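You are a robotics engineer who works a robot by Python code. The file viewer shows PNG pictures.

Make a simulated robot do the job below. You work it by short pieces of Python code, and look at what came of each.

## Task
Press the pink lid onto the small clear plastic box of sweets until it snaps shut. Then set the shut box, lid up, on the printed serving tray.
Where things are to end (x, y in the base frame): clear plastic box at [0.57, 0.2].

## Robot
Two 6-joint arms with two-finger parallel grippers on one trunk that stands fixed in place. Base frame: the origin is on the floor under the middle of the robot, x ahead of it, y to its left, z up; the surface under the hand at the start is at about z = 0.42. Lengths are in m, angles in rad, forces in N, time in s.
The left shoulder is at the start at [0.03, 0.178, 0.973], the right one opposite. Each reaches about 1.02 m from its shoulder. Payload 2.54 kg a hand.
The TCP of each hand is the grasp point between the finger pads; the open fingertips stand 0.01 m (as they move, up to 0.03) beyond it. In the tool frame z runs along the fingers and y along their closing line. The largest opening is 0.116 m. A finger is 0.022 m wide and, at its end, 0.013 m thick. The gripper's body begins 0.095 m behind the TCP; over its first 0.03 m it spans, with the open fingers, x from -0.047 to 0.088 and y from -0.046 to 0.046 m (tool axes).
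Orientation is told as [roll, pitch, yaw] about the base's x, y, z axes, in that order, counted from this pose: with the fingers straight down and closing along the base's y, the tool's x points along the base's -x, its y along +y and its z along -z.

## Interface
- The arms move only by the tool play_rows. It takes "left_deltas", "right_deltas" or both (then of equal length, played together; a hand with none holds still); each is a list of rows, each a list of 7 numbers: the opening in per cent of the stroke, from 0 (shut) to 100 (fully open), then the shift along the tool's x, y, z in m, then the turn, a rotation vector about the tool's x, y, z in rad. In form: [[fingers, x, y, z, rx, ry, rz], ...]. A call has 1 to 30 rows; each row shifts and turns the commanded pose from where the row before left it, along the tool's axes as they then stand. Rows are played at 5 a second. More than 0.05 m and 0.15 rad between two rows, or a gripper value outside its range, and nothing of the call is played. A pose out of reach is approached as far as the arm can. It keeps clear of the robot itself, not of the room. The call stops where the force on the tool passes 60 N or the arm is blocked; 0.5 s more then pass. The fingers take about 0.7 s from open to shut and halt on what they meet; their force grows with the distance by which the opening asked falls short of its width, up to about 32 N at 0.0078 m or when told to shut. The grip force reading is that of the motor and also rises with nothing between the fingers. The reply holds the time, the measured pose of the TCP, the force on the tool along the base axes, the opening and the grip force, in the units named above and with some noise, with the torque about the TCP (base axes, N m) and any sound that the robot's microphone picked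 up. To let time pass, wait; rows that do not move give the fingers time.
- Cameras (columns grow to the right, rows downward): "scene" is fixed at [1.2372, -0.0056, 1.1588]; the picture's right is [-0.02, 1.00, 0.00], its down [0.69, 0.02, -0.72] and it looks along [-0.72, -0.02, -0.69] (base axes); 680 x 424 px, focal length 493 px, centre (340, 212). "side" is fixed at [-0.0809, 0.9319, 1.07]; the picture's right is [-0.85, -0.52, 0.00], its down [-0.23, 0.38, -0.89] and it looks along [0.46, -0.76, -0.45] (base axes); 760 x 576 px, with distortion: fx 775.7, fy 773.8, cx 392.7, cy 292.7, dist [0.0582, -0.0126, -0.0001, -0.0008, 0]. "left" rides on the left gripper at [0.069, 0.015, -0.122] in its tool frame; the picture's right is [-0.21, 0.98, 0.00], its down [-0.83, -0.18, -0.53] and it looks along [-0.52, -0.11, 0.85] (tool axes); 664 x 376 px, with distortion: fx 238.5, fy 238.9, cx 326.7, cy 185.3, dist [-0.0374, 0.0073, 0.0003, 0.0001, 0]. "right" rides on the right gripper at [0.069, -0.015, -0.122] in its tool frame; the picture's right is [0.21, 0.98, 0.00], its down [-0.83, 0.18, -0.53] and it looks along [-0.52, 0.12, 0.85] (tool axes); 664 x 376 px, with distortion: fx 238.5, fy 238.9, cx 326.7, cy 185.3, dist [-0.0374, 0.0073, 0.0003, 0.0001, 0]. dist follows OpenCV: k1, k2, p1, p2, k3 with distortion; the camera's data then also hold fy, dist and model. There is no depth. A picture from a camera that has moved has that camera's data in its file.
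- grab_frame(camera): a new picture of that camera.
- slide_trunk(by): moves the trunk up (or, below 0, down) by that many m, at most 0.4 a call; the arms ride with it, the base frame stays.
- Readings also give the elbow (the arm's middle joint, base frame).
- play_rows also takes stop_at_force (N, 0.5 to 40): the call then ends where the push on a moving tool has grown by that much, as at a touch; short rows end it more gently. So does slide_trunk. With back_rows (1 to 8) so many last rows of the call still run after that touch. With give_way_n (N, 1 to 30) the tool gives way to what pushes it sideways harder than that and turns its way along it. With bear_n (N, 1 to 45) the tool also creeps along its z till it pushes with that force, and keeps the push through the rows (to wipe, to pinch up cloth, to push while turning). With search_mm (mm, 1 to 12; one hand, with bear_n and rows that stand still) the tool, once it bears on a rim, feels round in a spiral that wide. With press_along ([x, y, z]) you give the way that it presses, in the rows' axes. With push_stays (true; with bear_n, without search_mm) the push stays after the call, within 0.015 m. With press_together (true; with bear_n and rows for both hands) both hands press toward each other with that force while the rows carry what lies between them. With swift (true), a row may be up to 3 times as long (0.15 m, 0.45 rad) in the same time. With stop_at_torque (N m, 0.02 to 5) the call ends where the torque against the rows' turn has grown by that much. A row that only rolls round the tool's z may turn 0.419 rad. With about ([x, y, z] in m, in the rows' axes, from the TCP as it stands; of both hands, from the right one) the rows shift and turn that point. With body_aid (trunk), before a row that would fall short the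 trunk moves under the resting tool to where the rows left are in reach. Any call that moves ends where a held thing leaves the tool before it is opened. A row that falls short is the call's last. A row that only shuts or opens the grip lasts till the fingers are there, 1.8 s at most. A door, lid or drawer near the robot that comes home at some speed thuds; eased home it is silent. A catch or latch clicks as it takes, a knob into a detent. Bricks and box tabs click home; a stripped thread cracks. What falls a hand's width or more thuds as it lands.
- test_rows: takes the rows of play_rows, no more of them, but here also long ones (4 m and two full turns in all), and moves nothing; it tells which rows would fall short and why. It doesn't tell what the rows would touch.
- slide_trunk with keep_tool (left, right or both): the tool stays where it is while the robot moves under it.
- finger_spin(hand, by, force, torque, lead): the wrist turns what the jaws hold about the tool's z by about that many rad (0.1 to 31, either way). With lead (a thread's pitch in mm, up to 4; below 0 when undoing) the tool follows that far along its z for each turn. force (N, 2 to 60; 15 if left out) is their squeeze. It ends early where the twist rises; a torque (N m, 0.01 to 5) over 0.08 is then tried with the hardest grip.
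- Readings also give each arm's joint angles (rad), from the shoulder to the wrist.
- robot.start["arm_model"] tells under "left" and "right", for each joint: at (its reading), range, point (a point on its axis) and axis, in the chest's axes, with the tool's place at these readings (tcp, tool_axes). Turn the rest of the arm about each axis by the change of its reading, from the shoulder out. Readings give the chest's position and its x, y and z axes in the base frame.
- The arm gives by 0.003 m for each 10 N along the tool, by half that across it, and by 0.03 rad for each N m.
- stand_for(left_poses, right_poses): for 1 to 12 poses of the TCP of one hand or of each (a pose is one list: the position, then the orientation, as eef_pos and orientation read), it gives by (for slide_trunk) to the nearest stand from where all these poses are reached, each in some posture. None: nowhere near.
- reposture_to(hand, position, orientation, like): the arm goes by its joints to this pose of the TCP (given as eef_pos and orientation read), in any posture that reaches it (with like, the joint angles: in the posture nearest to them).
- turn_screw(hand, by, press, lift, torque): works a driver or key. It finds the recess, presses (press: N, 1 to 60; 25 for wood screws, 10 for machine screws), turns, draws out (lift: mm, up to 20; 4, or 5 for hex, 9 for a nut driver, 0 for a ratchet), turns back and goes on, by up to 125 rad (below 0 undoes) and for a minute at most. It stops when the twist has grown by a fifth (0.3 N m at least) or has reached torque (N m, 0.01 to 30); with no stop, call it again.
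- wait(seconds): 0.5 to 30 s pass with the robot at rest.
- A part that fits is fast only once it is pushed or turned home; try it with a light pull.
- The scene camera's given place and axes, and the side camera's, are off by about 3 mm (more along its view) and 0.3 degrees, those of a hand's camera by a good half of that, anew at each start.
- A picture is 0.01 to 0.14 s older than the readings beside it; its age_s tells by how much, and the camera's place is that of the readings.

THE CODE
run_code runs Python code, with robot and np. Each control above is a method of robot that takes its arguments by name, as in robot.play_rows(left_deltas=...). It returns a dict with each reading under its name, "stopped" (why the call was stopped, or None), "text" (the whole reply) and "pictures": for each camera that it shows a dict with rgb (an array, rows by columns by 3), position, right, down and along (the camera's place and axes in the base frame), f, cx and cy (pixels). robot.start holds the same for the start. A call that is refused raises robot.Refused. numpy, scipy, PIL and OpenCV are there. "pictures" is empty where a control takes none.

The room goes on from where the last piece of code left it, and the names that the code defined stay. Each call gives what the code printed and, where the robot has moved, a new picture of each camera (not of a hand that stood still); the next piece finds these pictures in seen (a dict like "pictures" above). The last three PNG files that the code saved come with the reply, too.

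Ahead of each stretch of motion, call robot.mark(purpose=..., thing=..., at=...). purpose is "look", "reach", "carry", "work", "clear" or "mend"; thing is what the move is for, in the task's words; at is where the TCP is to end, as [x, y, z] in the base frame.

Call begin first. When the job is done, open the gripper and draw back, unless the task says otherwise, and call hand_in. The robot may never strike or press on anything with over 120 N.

Request:
begin()

```text
The code runs in /workdir/runs/start0.
time: 0.0
left_eef_pos: [0.4616, 0.1643, 0.7305]
left_orientation: [0.0, 0.001, 0.0]
left_contact_force: [-0.1, -0.9, 0.6]
left_moment: [-0.01, 0.01, 0.01]
left_width: 0.1159
left_gripper_force: 0.0
left_joint angles: [-0.03, 0.562, 0.0, 2.695, 0.0, 1.569, 0.03]
left_elbow: [0.218, 0.1732, 1.2742]
right_eef_pos: [0.4741, -0.3597, 0.7149]
right_orientation: [-0.002, 0.002, 0.0]
right_contact_force: [-0.3, -0.2, -0.5]
right_moment: [0.01, -0.01, -0.01]
right_width: 0.1159
right_gripper_force: 0.1
right_joint angles: [0.389, 0.674, 0.0, 2.641, 0.0, 1.569, -0.389]
right_elbow: [0.2338, -0.2622, 1.2492]
trunk travel left (down, up): [-0.021, 0.519]
chest position: [0.0028, -0.0005, 0.9713]
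chest axes: [[1.0, 0.0, -0.0028], [0.0, 1.0, 0.0006], [0.0028, -0.0006, 1.0]]
at 0 s; pictures: scene, right, left, side
```

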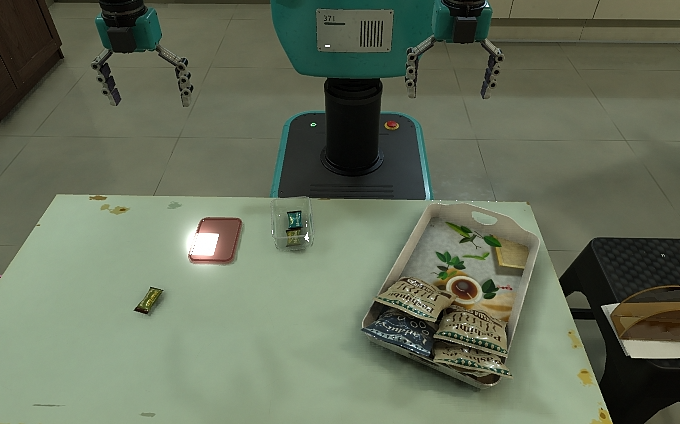

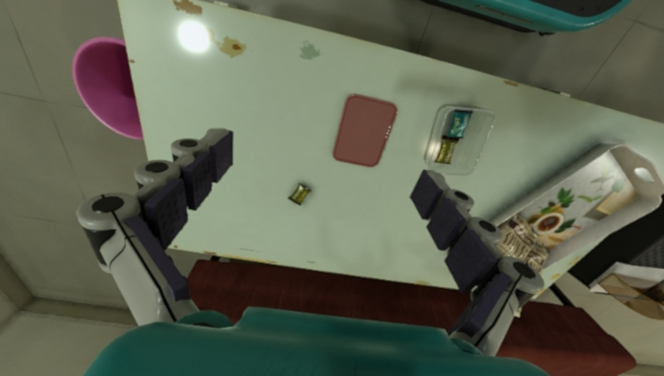

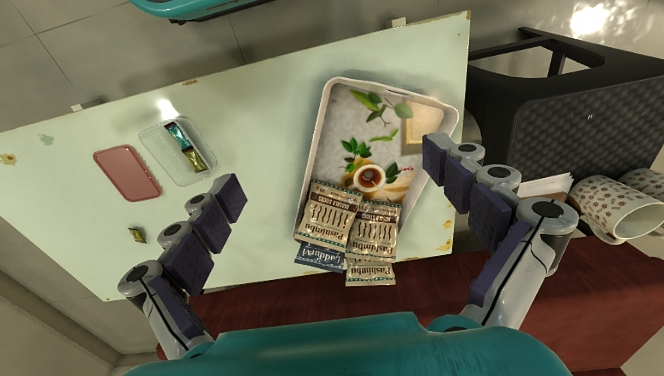

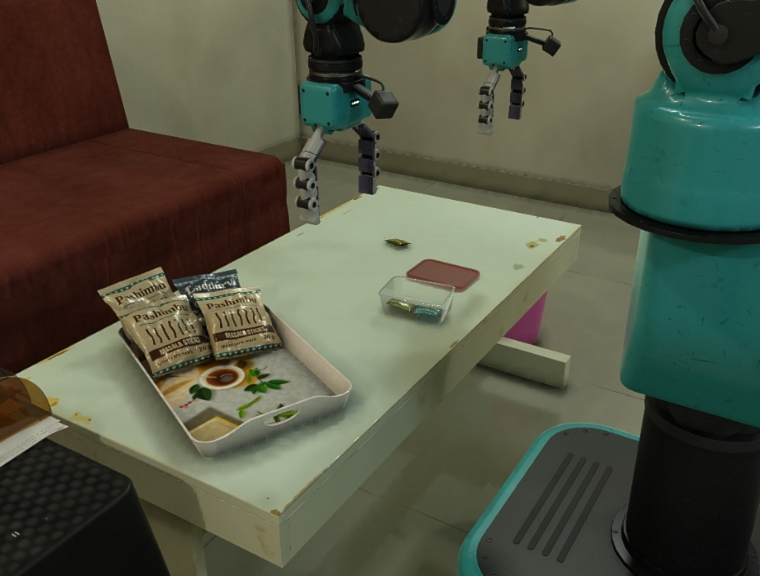

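```python
from PIL import Image
import cv2
print(robot.start.keys())
P0=robot.start['pictures']
for k,p in P0.items():
    print(k,{a:(b if a!='rgb' else b.shape) for a,b in p.items()})
def crop(p,box,s,name):
    im=Image.fromarray(np.asarray(p['rgb']).astype(np.uint8)).crop(box)
    im=im.resize((im.width*s,im.height*s),Image.BICUBIC); im.save(name)
crop(P0['scene'],(170,180,330,280),7,'a.png')
crop(P0['side'],(360,240,500,340),8,'b.png')
crop(P0['right'],(320,80,510,190),6,'c.png')
print(robot.start['arm_model'])
```

```text
dict_keys(['stopped', 'text', 'time', 'left_eef_pos', 'left_orientation', 'left_contact_force', 'left_moment', 'left_width', 'left_gripper_force', 'left_joint angles', 'left_elbow', 'right_eef_pos', 'right_orientation', 'right_contact_force', 'right_moment', 'right_width', 'right_gripper_force', 'right_joint angles', 'right_elbow', 'trunk travel left (down, up)', 'chest position', 'chest axes', 'pictures', 'arm_model'])
scene {'position': array([ 1.2372, -0.0056,  1.1588]), 'right': array([-0.0235,  0.9997,  0.    ]), 'down': array([ 0.6887,  0.0162, -0.7249]), 'along': array([-0.7247, -0.017 , -0.6889]), 'f': 492.7, 'cx': 340.0, 'cy': 212.0, 'age_s': 0.031, 'rgb': (424, 680, 3)}
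right {'position': array([ 0.4073, -0.3756,  0.8384]), 'right': array([-0.2144,  0.9767, -0.    ]), 'down': array([0.8264, 0.1814, 0.5331]), 'along': array([ 0.5206,  0.1143, -0.8461]), 'f': 238.5, 'cx': 326.7, 'cy': 185.3, 'fy': 238.9, 'dist': array([-0.0374,  0.0073,  0.0003,  0.0001,  0.    ]), 'model': 'radial', 'age_s': 0.03, 'rgb': (376, 664, 3)}
left {'position': array([0.3936, 0.18  , 0.8529]), 'right': array([2.129e-01, 9.771e-01, 2.000e-04]), 'down': array([ 0.8269, -0.1802,  0.5327]), 'along': array([ 0.5205, -0.1132, -0.8463]), 'f': 238.5, 'cx': 326.7, 'cy': 185.3, 'fy': 238.9, 'dist': array([-0.0374,  0.0073,  0.0003,  0.0001,  0.    ]), 'model': 'radial', 'age_s': 0.053, 'rgb': (376, 664, 3)}
side {'position': array([-0.0809,  0.9319,  1.07  ]), 'right': array([-0.8546, -0.5194,  0.    ]), 'down': array([-0.2339,  0.3849, -0.8928]), 'along': array([ 0.4637, -0.763 , -0.4504]), 'f': 775.7, 'cx': 392.7, 'cy': 292.7, 'fy': 773.8, 'dist': array([ 0.0582, -0.0126, -0.0001, -0.0008,  0.    ]), 'model': 'radial', 'age_s': 0.045, 'rgb': (576, 760, 3)}
{'left': {'at': [-0.02967, 0.56235, 0.0, 2.69444, -0.00017, 1.56888, 0.02967], 'range': [[-2.25147, 2.25147], [-0.90757, 1.46608], [0.0, 0.0], [0.48869, 2.9147], [-2.86234, 2.86234], [-2.00713, 2.00713], [-3.00197, 3.00197]], 'point': [[0.0277, 0.1786, -0.1625], [0.0272, 0.1787, 0.0013], [0.0835, 0.1771, 0.0912], [0.2148, 0.1733, 0.301], [0.3568, 0.1689, 0.0071], [0.4567, 0.1659, 0.0074], [0.457, 0.1659, -0.0576]], 'axis': [[-0.0028, 0.0006, 1.0], [0.0, 0.0, 0.0], [0.0, 0.0, 0.0], [0.0, 0.0, 0.0], [-0.9996, 0.0297, -0.0028], [0.0297, 0.9996, -0.0004], [-0.0047, 0.0005, 1.0]], 'slides': [False, False, False, False, False, False, False], 'tcp': [0.4579, 0.1658, -0.2376], 'tool_axes': [[-1.0, 0.0001, -0.0047], [0.0001, 1.0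, -0.0005], [0.0047, -0.0005, -1.0]]}, 'right': {'at': [0.38973, 0.67387, 0.0, 2.64016, 0.00052, 1.56905, -0.38973], 'range': [[-2.25147, 2.25147], [-0.90757, 1.46608], [0.0, 0.0], [0.48869, 2.9147], [-2.86234, 2.86234], [-2.00713, 2.00713], [-3.00197, 3.00197]], 'point': [[0.0277, -0.1777, -0.1622], [0.0272, -0.1776, 0.0015], [0.0882, -0.2027, 0.0846], [0.2306, -0.2612, 0.2784], [0.3765, -0.321, -0.0073], [0.469, -0.359, -0.0071], [0.4693, -0.3591, -0.0721]], 'axis': [[0.0028, -0.0006, -1.0], [0.0, 0.0, 0.0], [0.0, 0.0, 0.0], [0.0, 0.0, 0.0], [0.925, -0.38, 0.0028], [0.38, 0.925, 0.0011], [0.0047, -0.0007, -1.0]], 'slides': [False, False, False, False, False, False, False], 'tcp': [0.4702, -0.3592, -0.2521], 'tool_axes': [[-1.0, 0.0, -0.0047], [0.0, 1.0, -0.0007], [0.0047, -0.0007, -1.0]]}}
at 0 s; pictures: a.png, b.png, c.png
```

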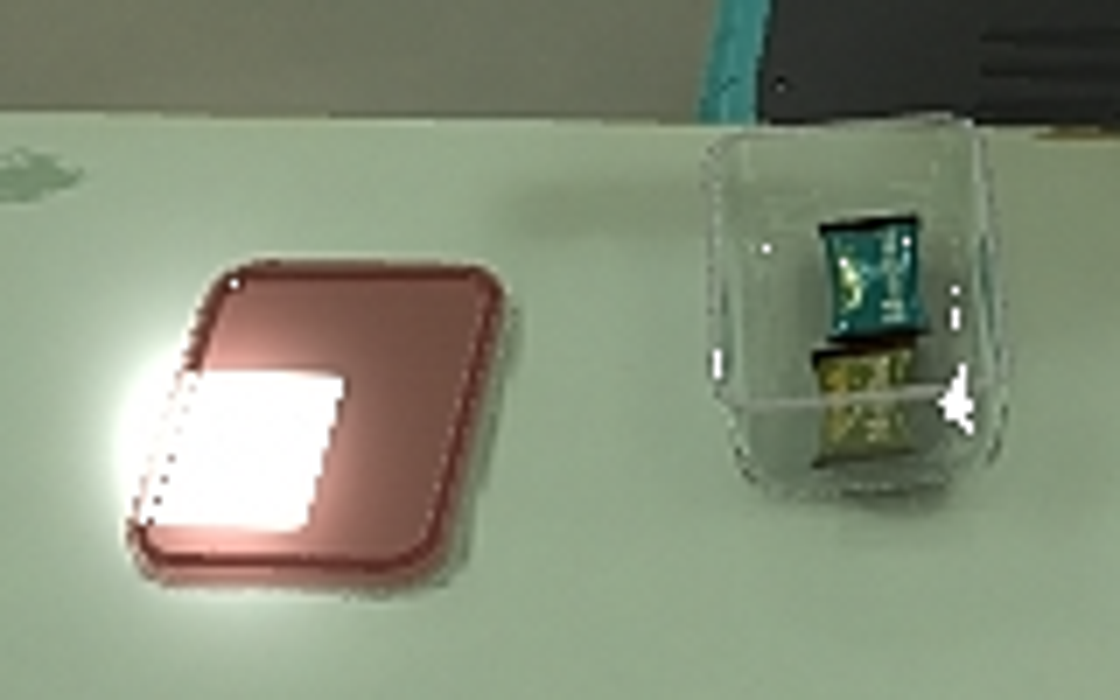

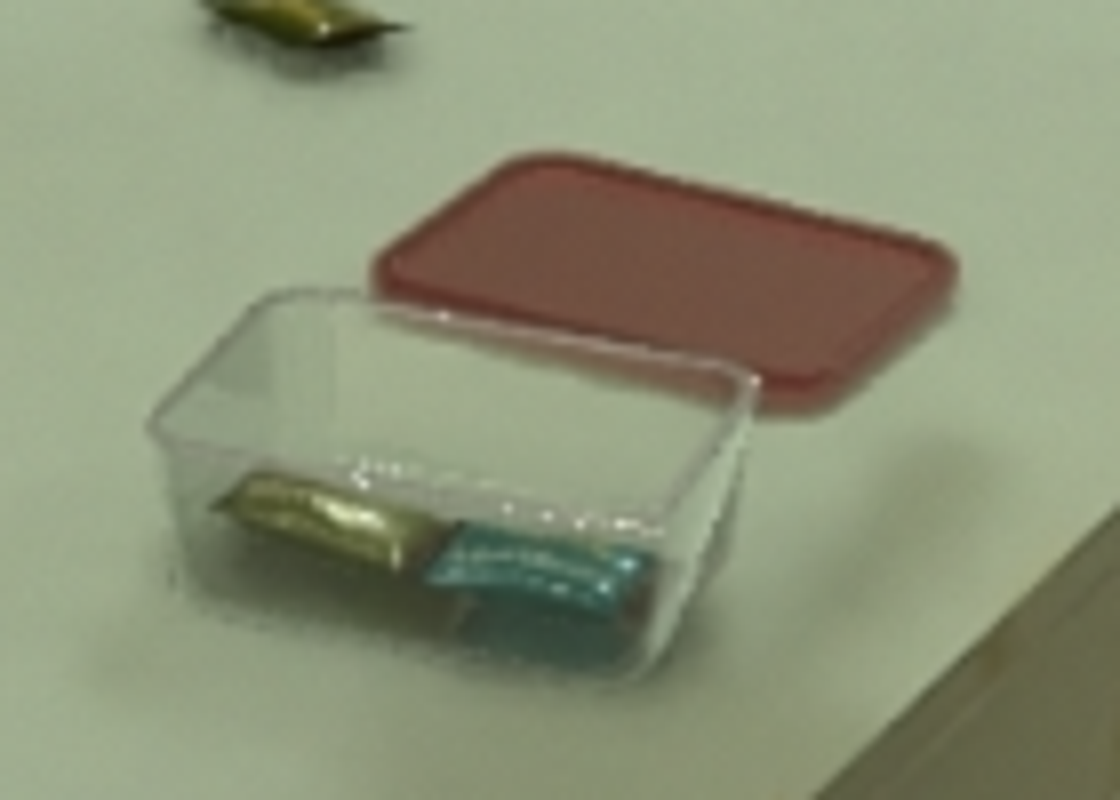

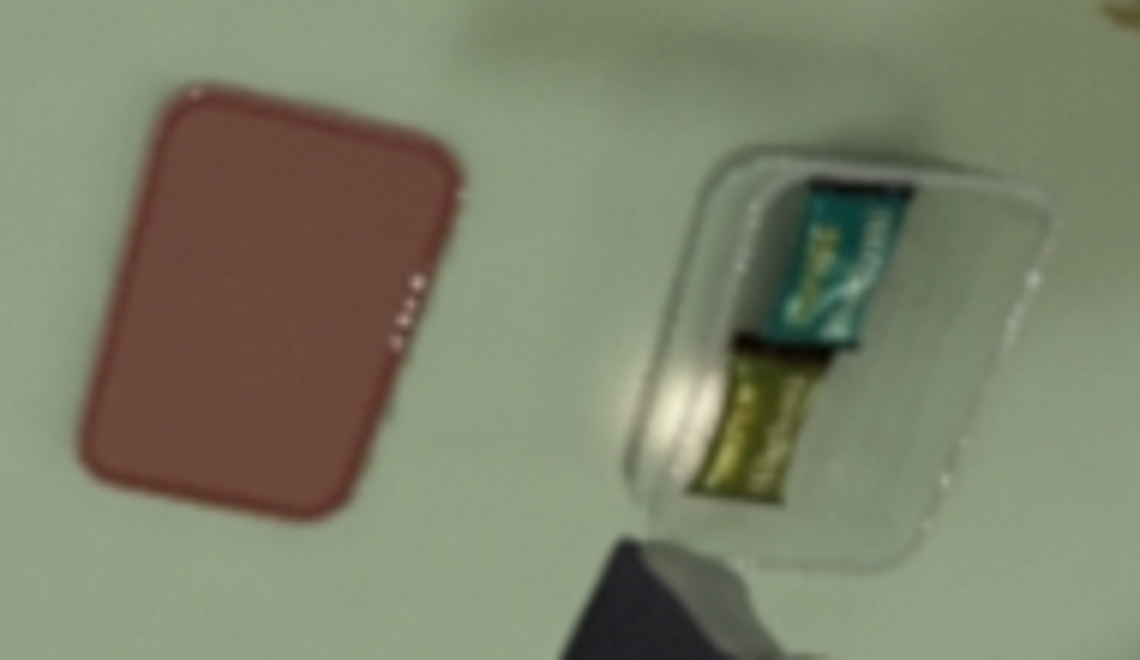

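```python
from scipy.spatial.transform import Rotation as Rot
from scipy.optimize import least_squares
def proj(p,X):
    X=np.atleast_2d(X)-p['position']
    z=X@p['along']; x=X@p['right']/z; y=X@p['down']/z
    if 'dist' in p:
        k1,k2,p1,p2,k3=p['dist']; r2=x*x+y*y; g=1+k1*r2+k2*r2**2+k3*r2**3
        x,y=x*g+2*p1*x*y+p2*(r2+2*x*x), y*g+p1*(r2+2*y*y)+2*p2*x*y
    return np.c_[p['f']*x+p['cx'],p.get('fy',p['f'])*y+p['cy']]
def ray(p,uv):
    uv=np.atleast_2d(np.array(uv,float))
    K=np.array([[p['f'],0,p['cx']],[0,p.get('fy',p['f']),p['cy']],[0,0,1]])
    n=cv2.undistortPoints(uv.reshape(-1,1,2),K,np.array(p.get('dist',np.zeros(5)),float)).reshape(-1,2)
    d=n[:,:1]*p['right']+n[:,1:]*p['down']+p['along']
    return d/np.linalg.norm(d,axis=1,keepdims=True)
def onz(p,uv,z):
    d=ray(p,uv); t=(z-p['position'][2])/d[:,2]
    return p['position']+d*t[:,None]
def tri(obs):
    A=np.zeros((3,3));b=np.zeros(3)
    for p,uv in obs:
        d=ray(p,uv)[0]; M=np.eye(3)-np.outer(d,d); A+=M; b+=M@p['position']
    X=np.linalg.solve(A,b)
    return X,[np.round(proj(p,X)[0]-uv,1) for p,uv in obs]
def avg(cam,n=8):
    ps=[robot.grab_frame(camera=cam)['pictures'][cam] for _ in range(n)]
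    p=dict(ps[-1]); p['rgb']=np.mean([q['rgb'].astype(float) for q in ps],0)
    for k in ['position','right','down','along']: p[k]=np.mean([q[k] for q in ps],0)
    return p
A0={c:avg(c) for c in ['scene','side','left','right']}
r=robot.grab_frame(camera='scene'); print(r['text'])
crop(A0['left'],(85,105,225,215),8,'a.png')
np.set_printoptions(precision=4,suppress=True)
print('lid',tri([(A0['scene'],(170+320/7,180+418/7)),(A0['side'],(360+665/8,240+270/8)),(A0['right'],(320+272/6,80+305/6)),(A0['left'],(127,173))]))
print('sweet',tri([(A0['scene'],(149,300)),(A0['side'],(398,241.5)),(A0['right'],(300.5,194)),(A0['left'],(138,235.5))]))
print('corner',tri([(A0['scene'],(528.5,202.5)),(A0['side'],(281,516)),(A0['left'],(470.5,10.5))]))
print('corner',tri([(A0['scene'],(56,194.5)),(A0['side'],(581,226))]))
```

```text
taken
lid (array([ 0.54  , -0.2791,  0.4218]), [array([-0.2, -3.7]), array([0.3, 2.1]), array([-2.5,  2.2]), array([2.4, 0.1])])
sweet (array([ 0.6996, -0.3699,  0.4231]), [array([-0.9, -2.2]), array([-1. ,  1.3]), array([-0.8,  1.4]), array([ 0.6, -1. ])])
corner (array([0.4042, 0.3987, 0.412 ]), [array([-0.6, -1.9]), array([-4.1,  2.2]), array([-2.5,  0.8])])
corner (array([ 0.405 , -0.678 ,  0.4132]), [array([-1. , -1.5]), array([-1.1,  1.5])])
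at 0 s; pictures: a.png
```

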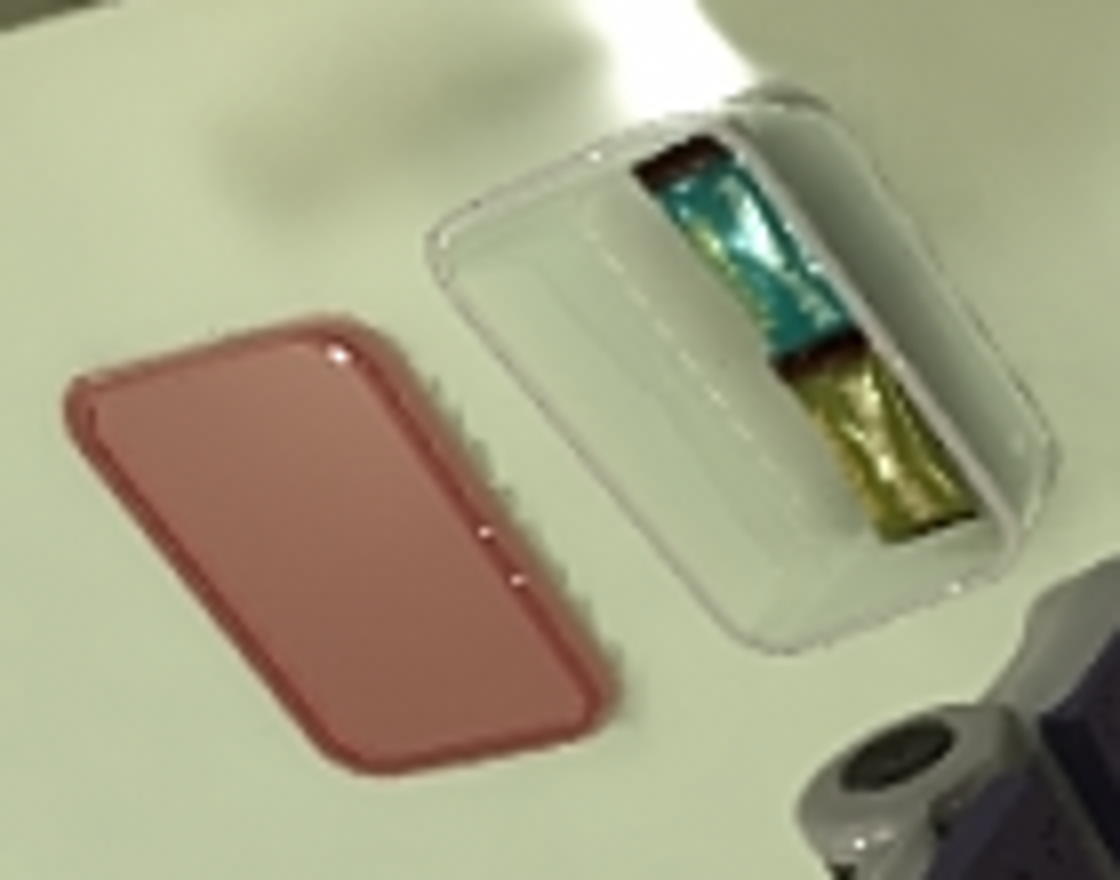

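```python
def rect(p,z,x0,x1,y0,y1,res=0.0003,grid=0.02):
    # image: right=+y, down=+x
    xs=np.arange(x0,x1,res); ys=np.arange(y0,y1,res)
    Y,X=np.meshgrid(ys,xs)
    uv=proj(p,np.c_[X.ravel(),Y.ravel(),np.full(X.size,z)])-0.5
    im=cv2.remap(np.asarray(p['rgb'],np.float32),uv[:,0].reshape(X.shape).astype(np.float32),uv[:,1].reshape(X.shape).astype(np.float32),cv2.INTER_CUBIC)
    im=np.clip(im,0,255).astype(np.uint8).copy()
    if grid:
        for x in np.arange(np.ceil(x0/grid)*grid,x1,grid):
            for y in np.arange(np.ceil(y0/grid)*grid,y1,grid):
                cv2.drawMarker(im,(int(round((y-y0)/res)),int(round((x-x0)/res))),(0,0,255),cv2.MARKER_CROSS,5,1)
            cv2.putText(im,'%.2f'%x,(0,int((x-x0)/res)),0,0.35,(0,0,255),1)
        for y in np.arange(np.ceil(y0/grid)*grid,y1,grid):
            cv2.putText(im,'%.2f'%y,(int((y-y0)/res)-15,10),0,0.35,(0,0,255),1)
    return im
def mosaic(ims,name,nc=2):
    rows=[np.hstack(ims[i:i+nc]) for i in range(0,len(ims),nc)]
    Image.fromarray(np.vstack(rows)).save(name)
cams=['scene','side','left','right']
mosaic([rect(A0[c],0.427,0.46,0.62,-0.36,-0.2) for c in cams],'a.png')
mosaic([rect(A0[c],0.465,0.44,0.60,-0.20,-0.04) for c in cams],'b.png')
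mosaic([rect(A0[c],0.423,0.38,0.92,0.0,0.46,res=0.001,grid=0.05) for c in ['scene','side','left','right']],'c.png')
```

```text
at 0 s; pictures: a.png, b.png, c.png
```

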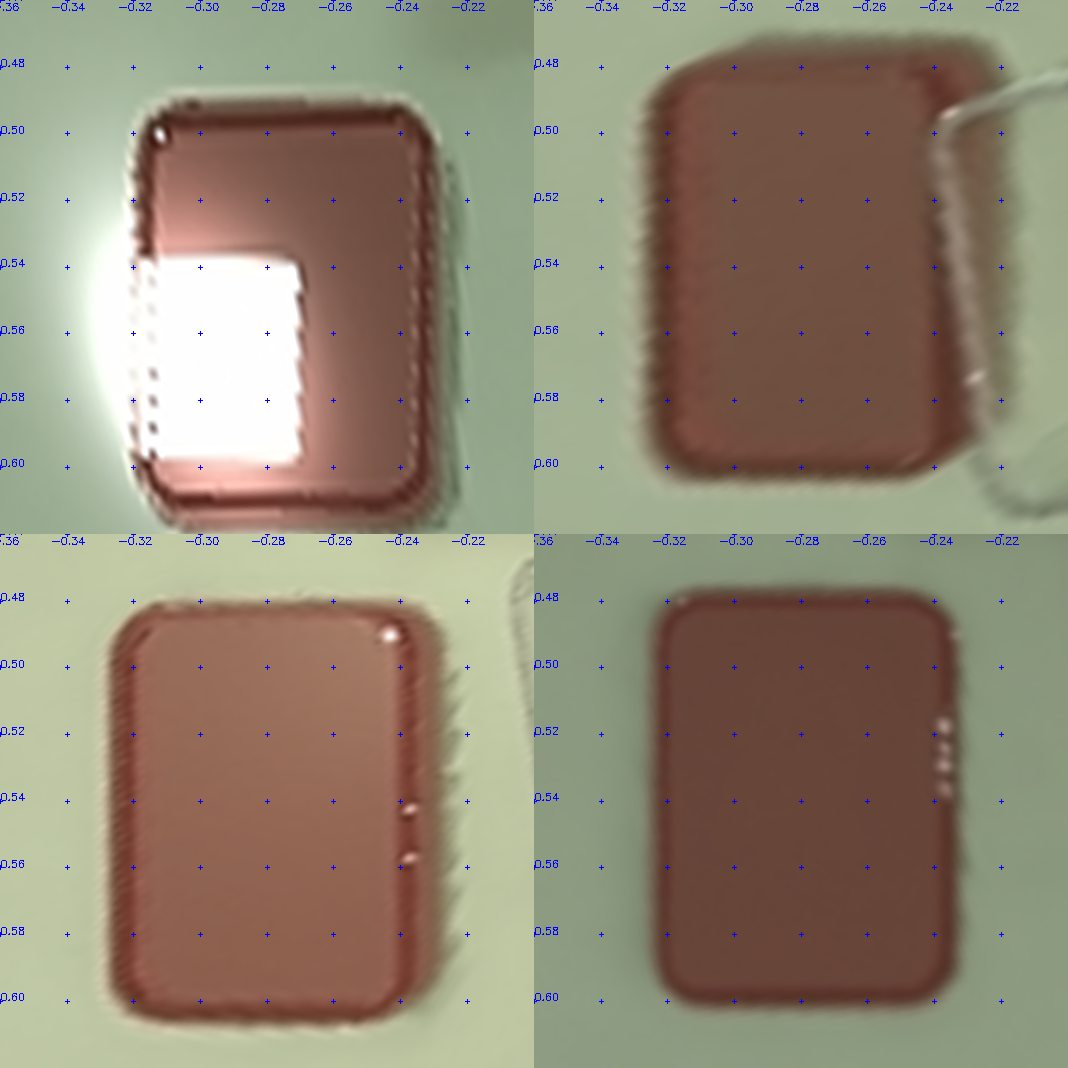

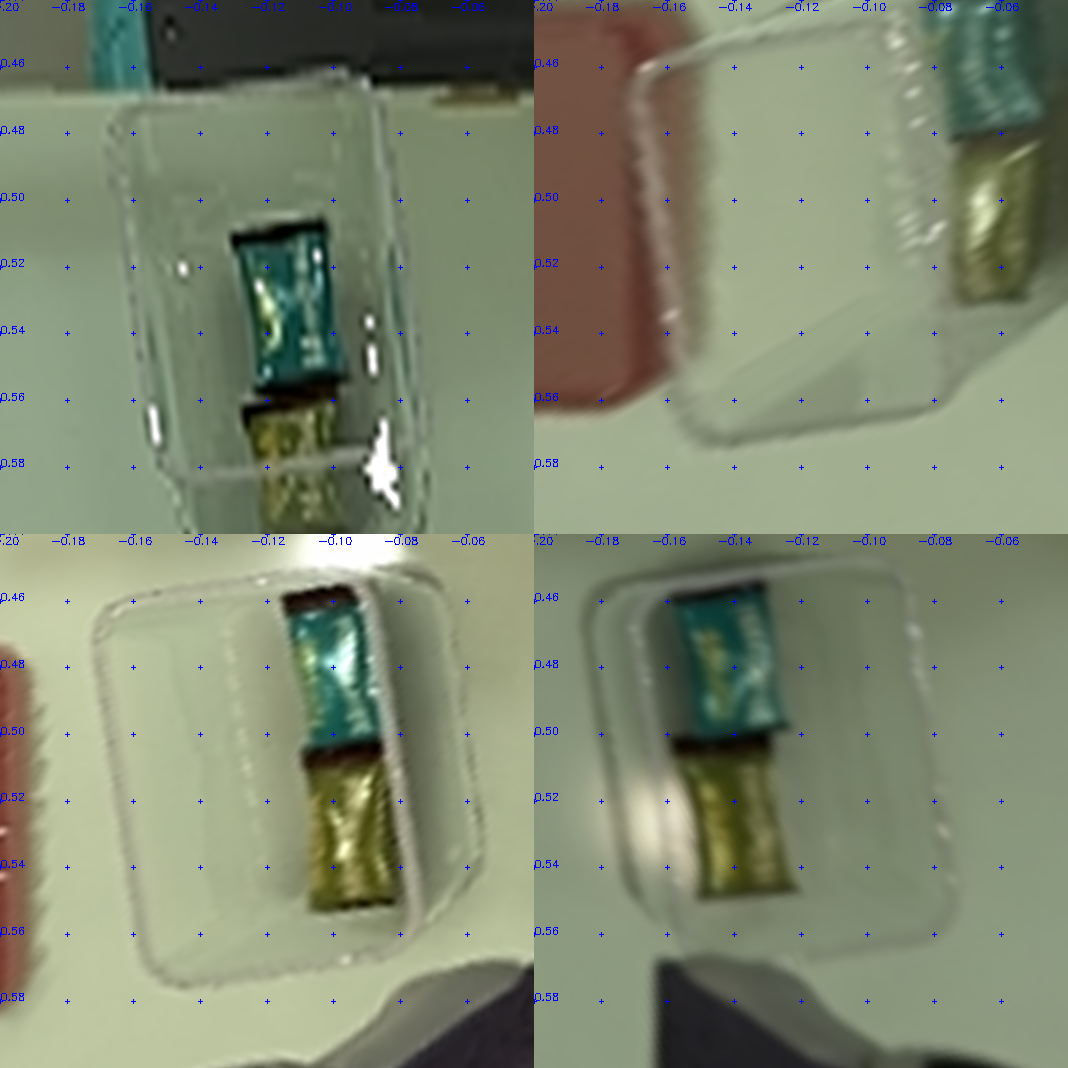

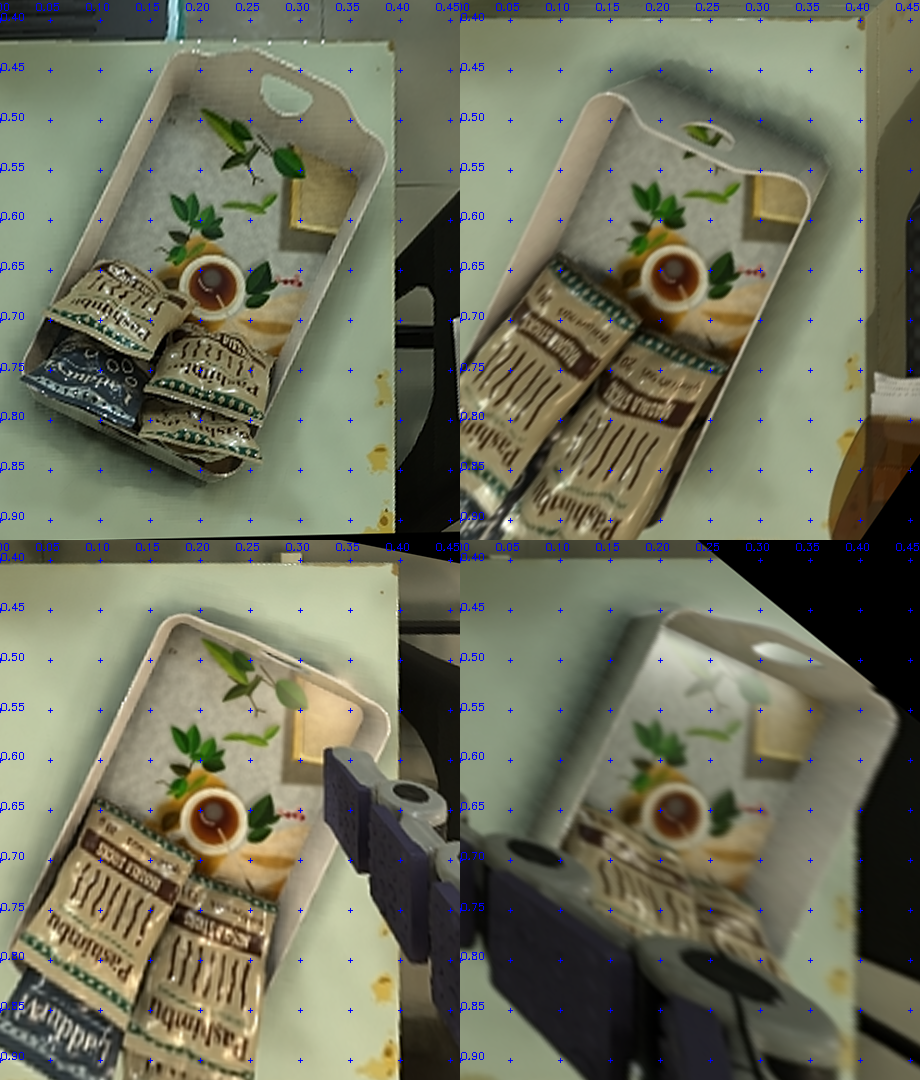

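```python
R0=np.diag([-1.,1,-1])
def Rof(o): return Rot.from_euler('xyz',o).as_matrix()@R0
last=dict(robot.start)
def pose(h): return np.array(last[h+'_eef_pos'],float),Rof(last[h+'_orientation'])
def rows_from(p,R,poses):
    rows=[]
    for g,q,Q in poses:
        rows.append([float(g)]+list(map(float,R.T@(q-p)))+list(map(float,Rot.from_matrix(R.T@Q).as_rotvec())))
        p,R=q,Q
    return rows
def path(h,pts,ori,g0,g1,n,start=None,gspan=(0,1),rspan=(0,1)):
    # Bezier through control points, eased
    p,R=start if start is not None else pose(h)
    C=np.array([p]+[np.array(q,float) for q in pts]); Q=Rof(ori); rv=Rot.from_matrix(R.T@Q).as_rotvec()
    ts=np.linspace(0,1,400)
    from math import comb
    m=len(C)-1
    B=sum(comb(m,i)*((1-ts)**(m-i)*ts**i)[:,None]*C[i] for i in range(m+1))
    L=np.r_[0,np.cumsum(np.linalg.norm(np.diff(B,axis=0),axis=1))]; L/=max(L[-1],1e-9)
    out=[]
    for i in range(1,n+1):
        u=i/n; s=0.5-0.5*np.cos(np.pi*u); s=0.75*s+0.25*u
        q=np.array([np.interp(s,L,B[:,k]) for k in range(3)])
        sg=np.clip((u-gspan[0])/(gspan[1]-gspan[0]),0,1); sr=np.clip((s-rspan[0])/(rspan[1]-rspan[0]),0,1)
        out.append((g0+(g1-g0)*sg,q,R@Rot.from_rotvec(rv*sr).as_matrix()))
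    return rows_from(p,R,out)
def play(show=('right',),**k):
    r=robot.play_rows(**k); last.update({a:b for a,b in r.items()})
    print('\n'.join(l for l in r['text'].split('\n') if not(('joint' in l) or 'elbow' in l or 'chest' in l or any(l.startswith(h+'_') for h in ('left','right') if h not in show))))
    return r
rows=path('right',[(0.535,-0.285,0.62),(0.540,-0.279,0.505)],[0,0,0.005],100,90,10)
print(robot.test_rows(right_deltas=rows)['text'])
robot.mark(purpose='reach',thing='pink lid',at=[0.540,-0.279,0.44])
r=play(right_deltas=rows)
A1={c:avg(c) for c in ['scene','side','right']}
crop(A1['right'],(0,0,664,376),2,'a.png')
```

```text
every row is in reach
time: 3.5
right_eef_pos: [0.54, -0.2792, 0.5088]
right_orientation: [0.0, -0.001, 0.005]
right_contact_force: [0.7, 0.8, -0.6]
right_moment: [0.0, -0.05, -0.01]
right_width: 0.1048
right_gripper_force: 0.1
trunk travel left (down, up): [-0.021, 0.519]
at 4 s; pictures: scene, right, side, a.png
```

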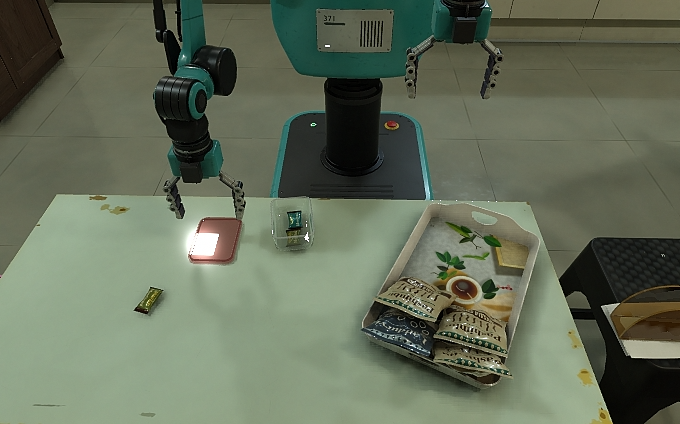

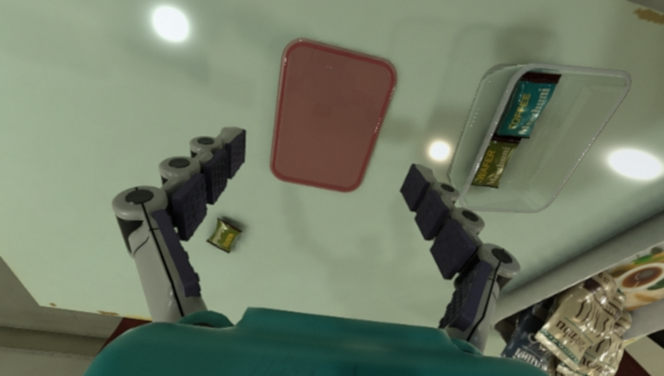

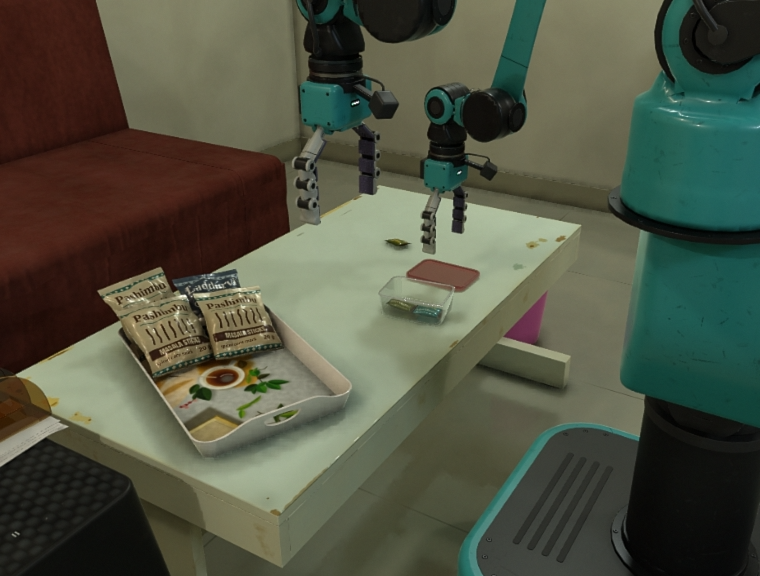

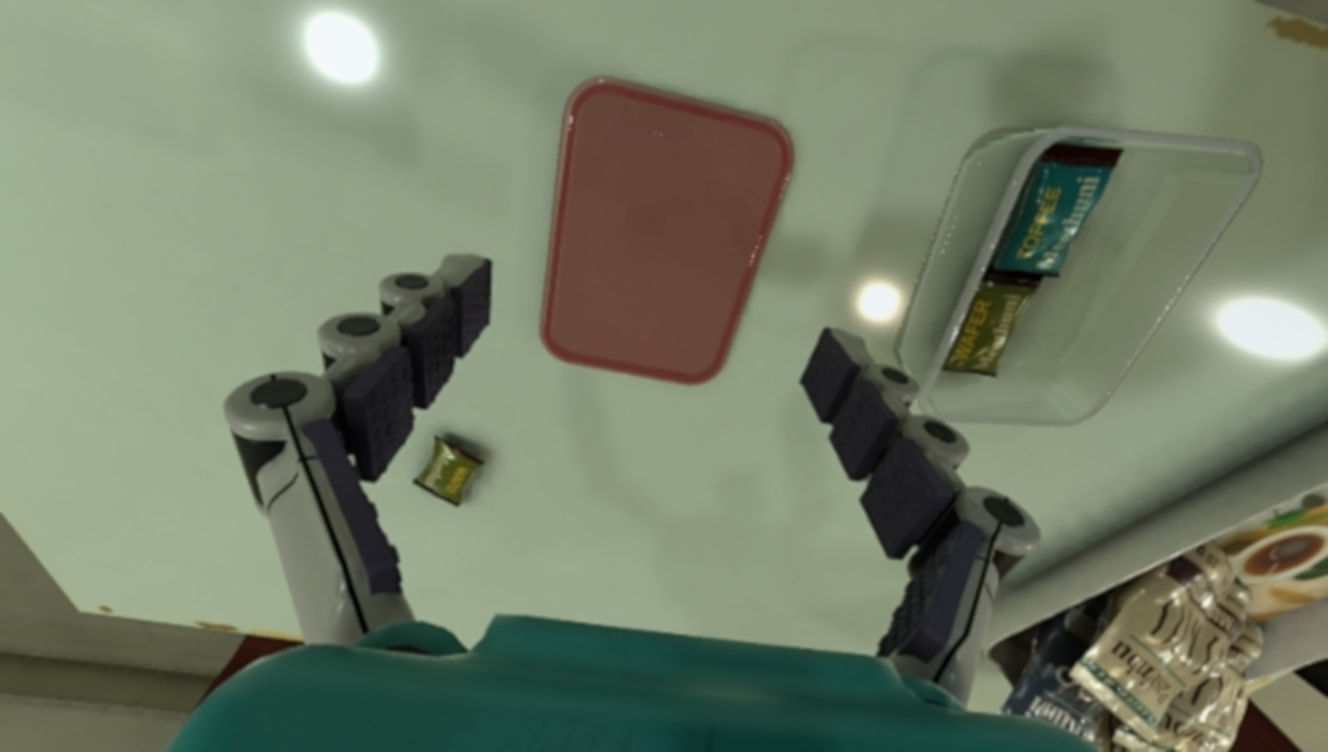

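```python
print({k:v for k,v in A1['right'].items() if k!='rgb'})
mosaic([rect(A0['right'],0.427,0.46,0.62,-0.36,-0.2),rect(A1['right'],0.427,0.46,0.62,-0.36,-0.2),rect(A0['right'],0.465,0.44,0.60,-0.20,-0.04)[:534,:534],rect(A1['right'],0.465,0.44,0.60,-0.20,-0.04)[:534,:534]],'a.png')
im=[cv2.resize(A[ 'right']['rgb'][b[1]:b[3],b[0]:b[2]].astype(np.float32),None,fx=8,fy=8,interpolation=cv2.INTER_CUBIC) for A in (A0,A1) for b in [(190,115,260,185),(390,155,460,225)]]
mosaic([np.clip(255*(np.clip(i,0,255)/255)**0.7,0,255).astype(np.uint8) for i in im],'b.png')
crop(A1['side'],(370,180,500,330),7,'c.png')
```

```text
{'position': array([ 0.4723, -0.2954,  0.631 ]), 'right': array([-0.2191,  0.9757,  0.0009]), 'down': array([0.8245, 0.1846, 0.5349]), 'along': array([ 0.5217,  0.118 , -0.8449]), 'f': 238.5, 'cx': 326.7, 'cy': 185.3, 'fy': 238.9, 'dist': array([-0.0374,  0.0073,  0.0003,  0.0001,  0.    ]), 'model': 'radial', 'age_s': 0.033}
at 4 s; pictures: a.png, b.png, c.png
```

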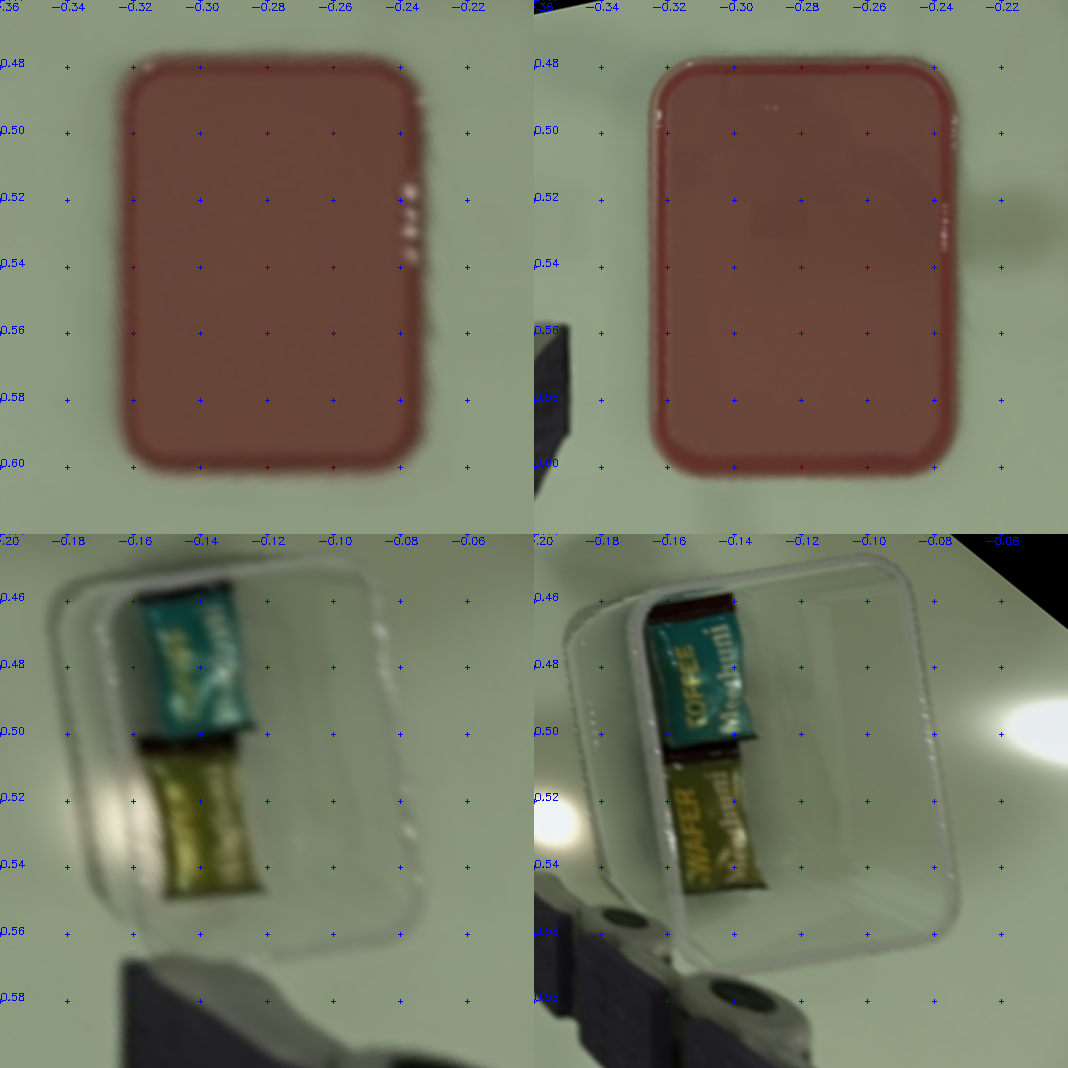

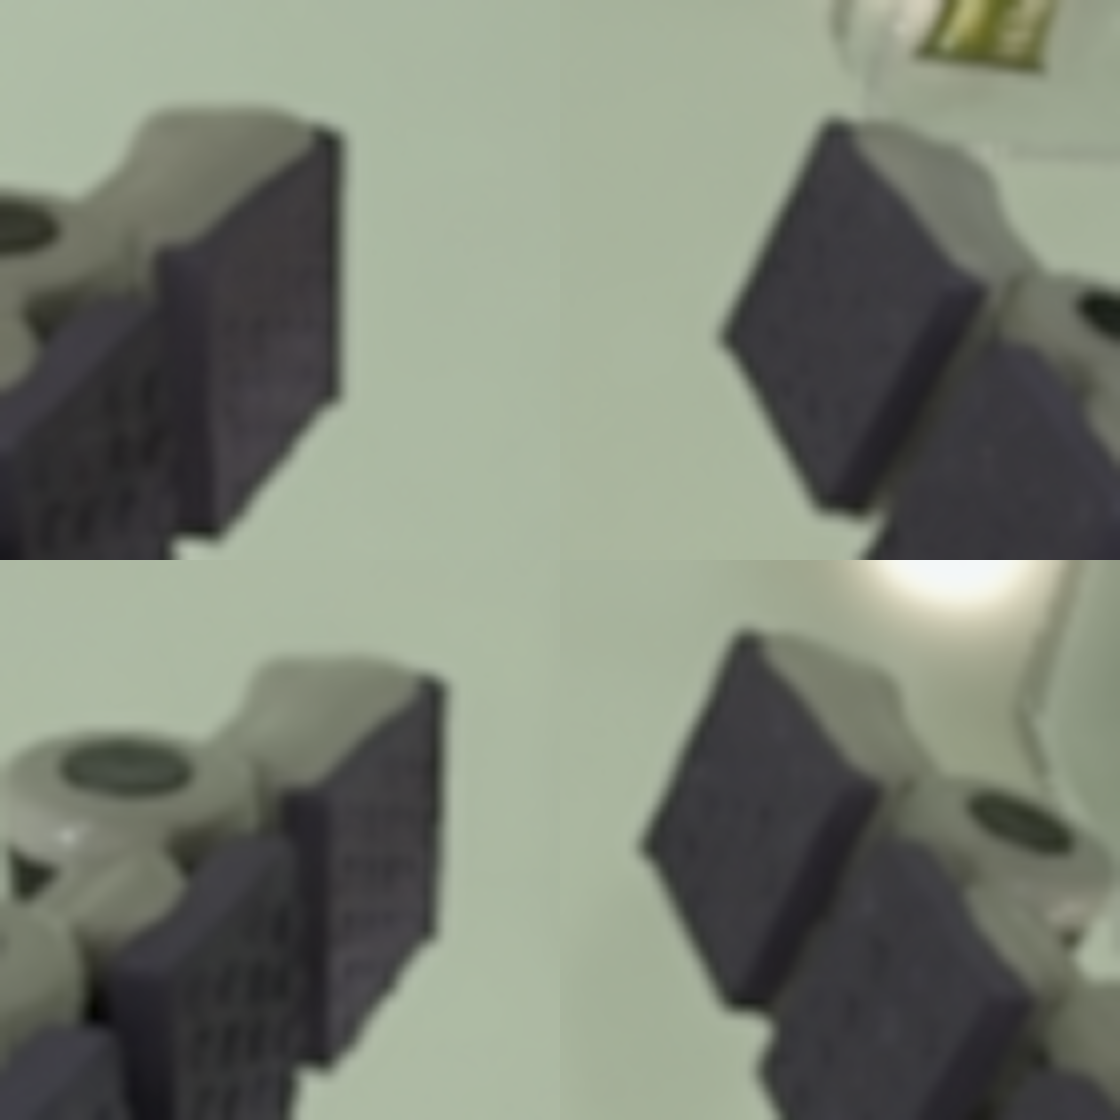

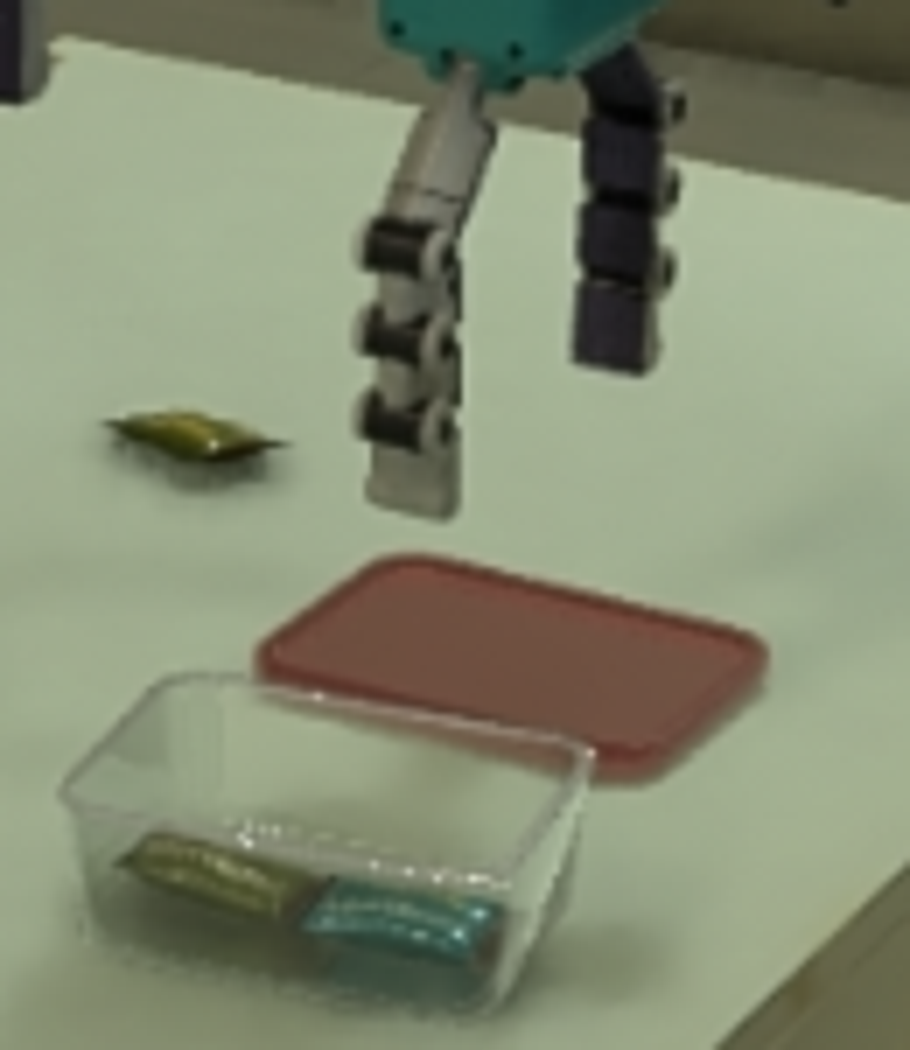

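```python
def tocam(p,pos,R):
    q=dict(p); q['position']=R.T@(p['position']-pos)
    for k in ['right','down','along']: q[k]=R.T@p[k]
    return q
p1,R1=pose('right')
T1=tocam(r['pictures']['right'] if r['pictures'] else A1['right'],p1,R1)
T0=tocam(P0['right'],np.array(robot.start['right_eef_pos']),Rof(robot.start['right_orientation']))
for T in (T0,T1): print([T[k] for k in ['position','right','down','along']])
def tips(T,uv,w):
    uv=np.array(uv)
    def f(v):
        X=np.array([[v[0]+v[3],v[1]-w/2,v[2]],[v[0]-v[3],v[1]-w/2,v[2]],[v[0]+v[3],v[1]+w/2,v[2]],[v[0]-v[3],v[1]+w/2,v[2]]])
        return (proj(T,X)-uv).ravel()
    s=least_squares(f,[0,0,0.01,0.011]); print(s.x,np.round(s.fun,1))
tips(T0,[(232.9,131.6),(232.6,165.0),(423.5,169.75),(409.75,197.25)],0.1159)
tips(T0,[(245.75,130.25),(244.6,162),(412.25,164),(400,191)],0.1048)
```

```text
[array([ 0.067 , -0.0161, -0.1233]), array([ 0.2144,  0.9767, -0.0015]), array([-0.8253,  0.1803, -0.5351]), array([-0.5223,  0.116 ,  0.8448])]
[array([ 0.0677, -0.0159, -0.1223]), array([ 0.2142,  0.9768, -0.0011]), array([-0.8259,  0.1805, -0.5341]), array([-0.5214,  0.1154,  0.8454])]
[0.     0.     0.0063 0.0108] [ 0.1 -0.2 -0.  -0.4 -0.1  0.2 -0.   0.4]
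[0.     0.0001 0.012  0.0106] [ 0.1 -0.1 -0.1 -0.2  0.   0.1 -0.1  0.2]
at 4 s; pictures: none, as the robot has not moved
```

```python
rows=path('right',[(0.5402,-0.279,0.4395)],[0,0,0.005],90,86,7)
r=play(right_deltas=rows+[[86,0,0,0,0,0,0]])
A2={c:avg(c) for c in ['scene','side','right']}
crop(A2['right'],(150,0,530,250),3,'a.png')
crop(A2['side'],(390,230,500,320),9,'c.png')
mosaic([rect(A1['right'],0.427,0.46,0.62,-0.36,-0.2),rect(A2['right'],0.427,0.46,0.62,-0.36,-0.2)],'b.png')
```

```text
time: 4.8
right_eef_pos: [0.5414, -0.2782, 0.4739]
right_orientation: [0.0, -0.001, 0.005]
right_contact_force: [0.0, 0.0, 0.5]
right_moment: [-0.04, 0.0, 0.04]
right_width: 0.1015
right_gripper_force: 0.1
trunk travel left (down, up): [-0.021, 0.519]
at 5 s; pictures: scene, right, side, a.png, c.png, b.png
```

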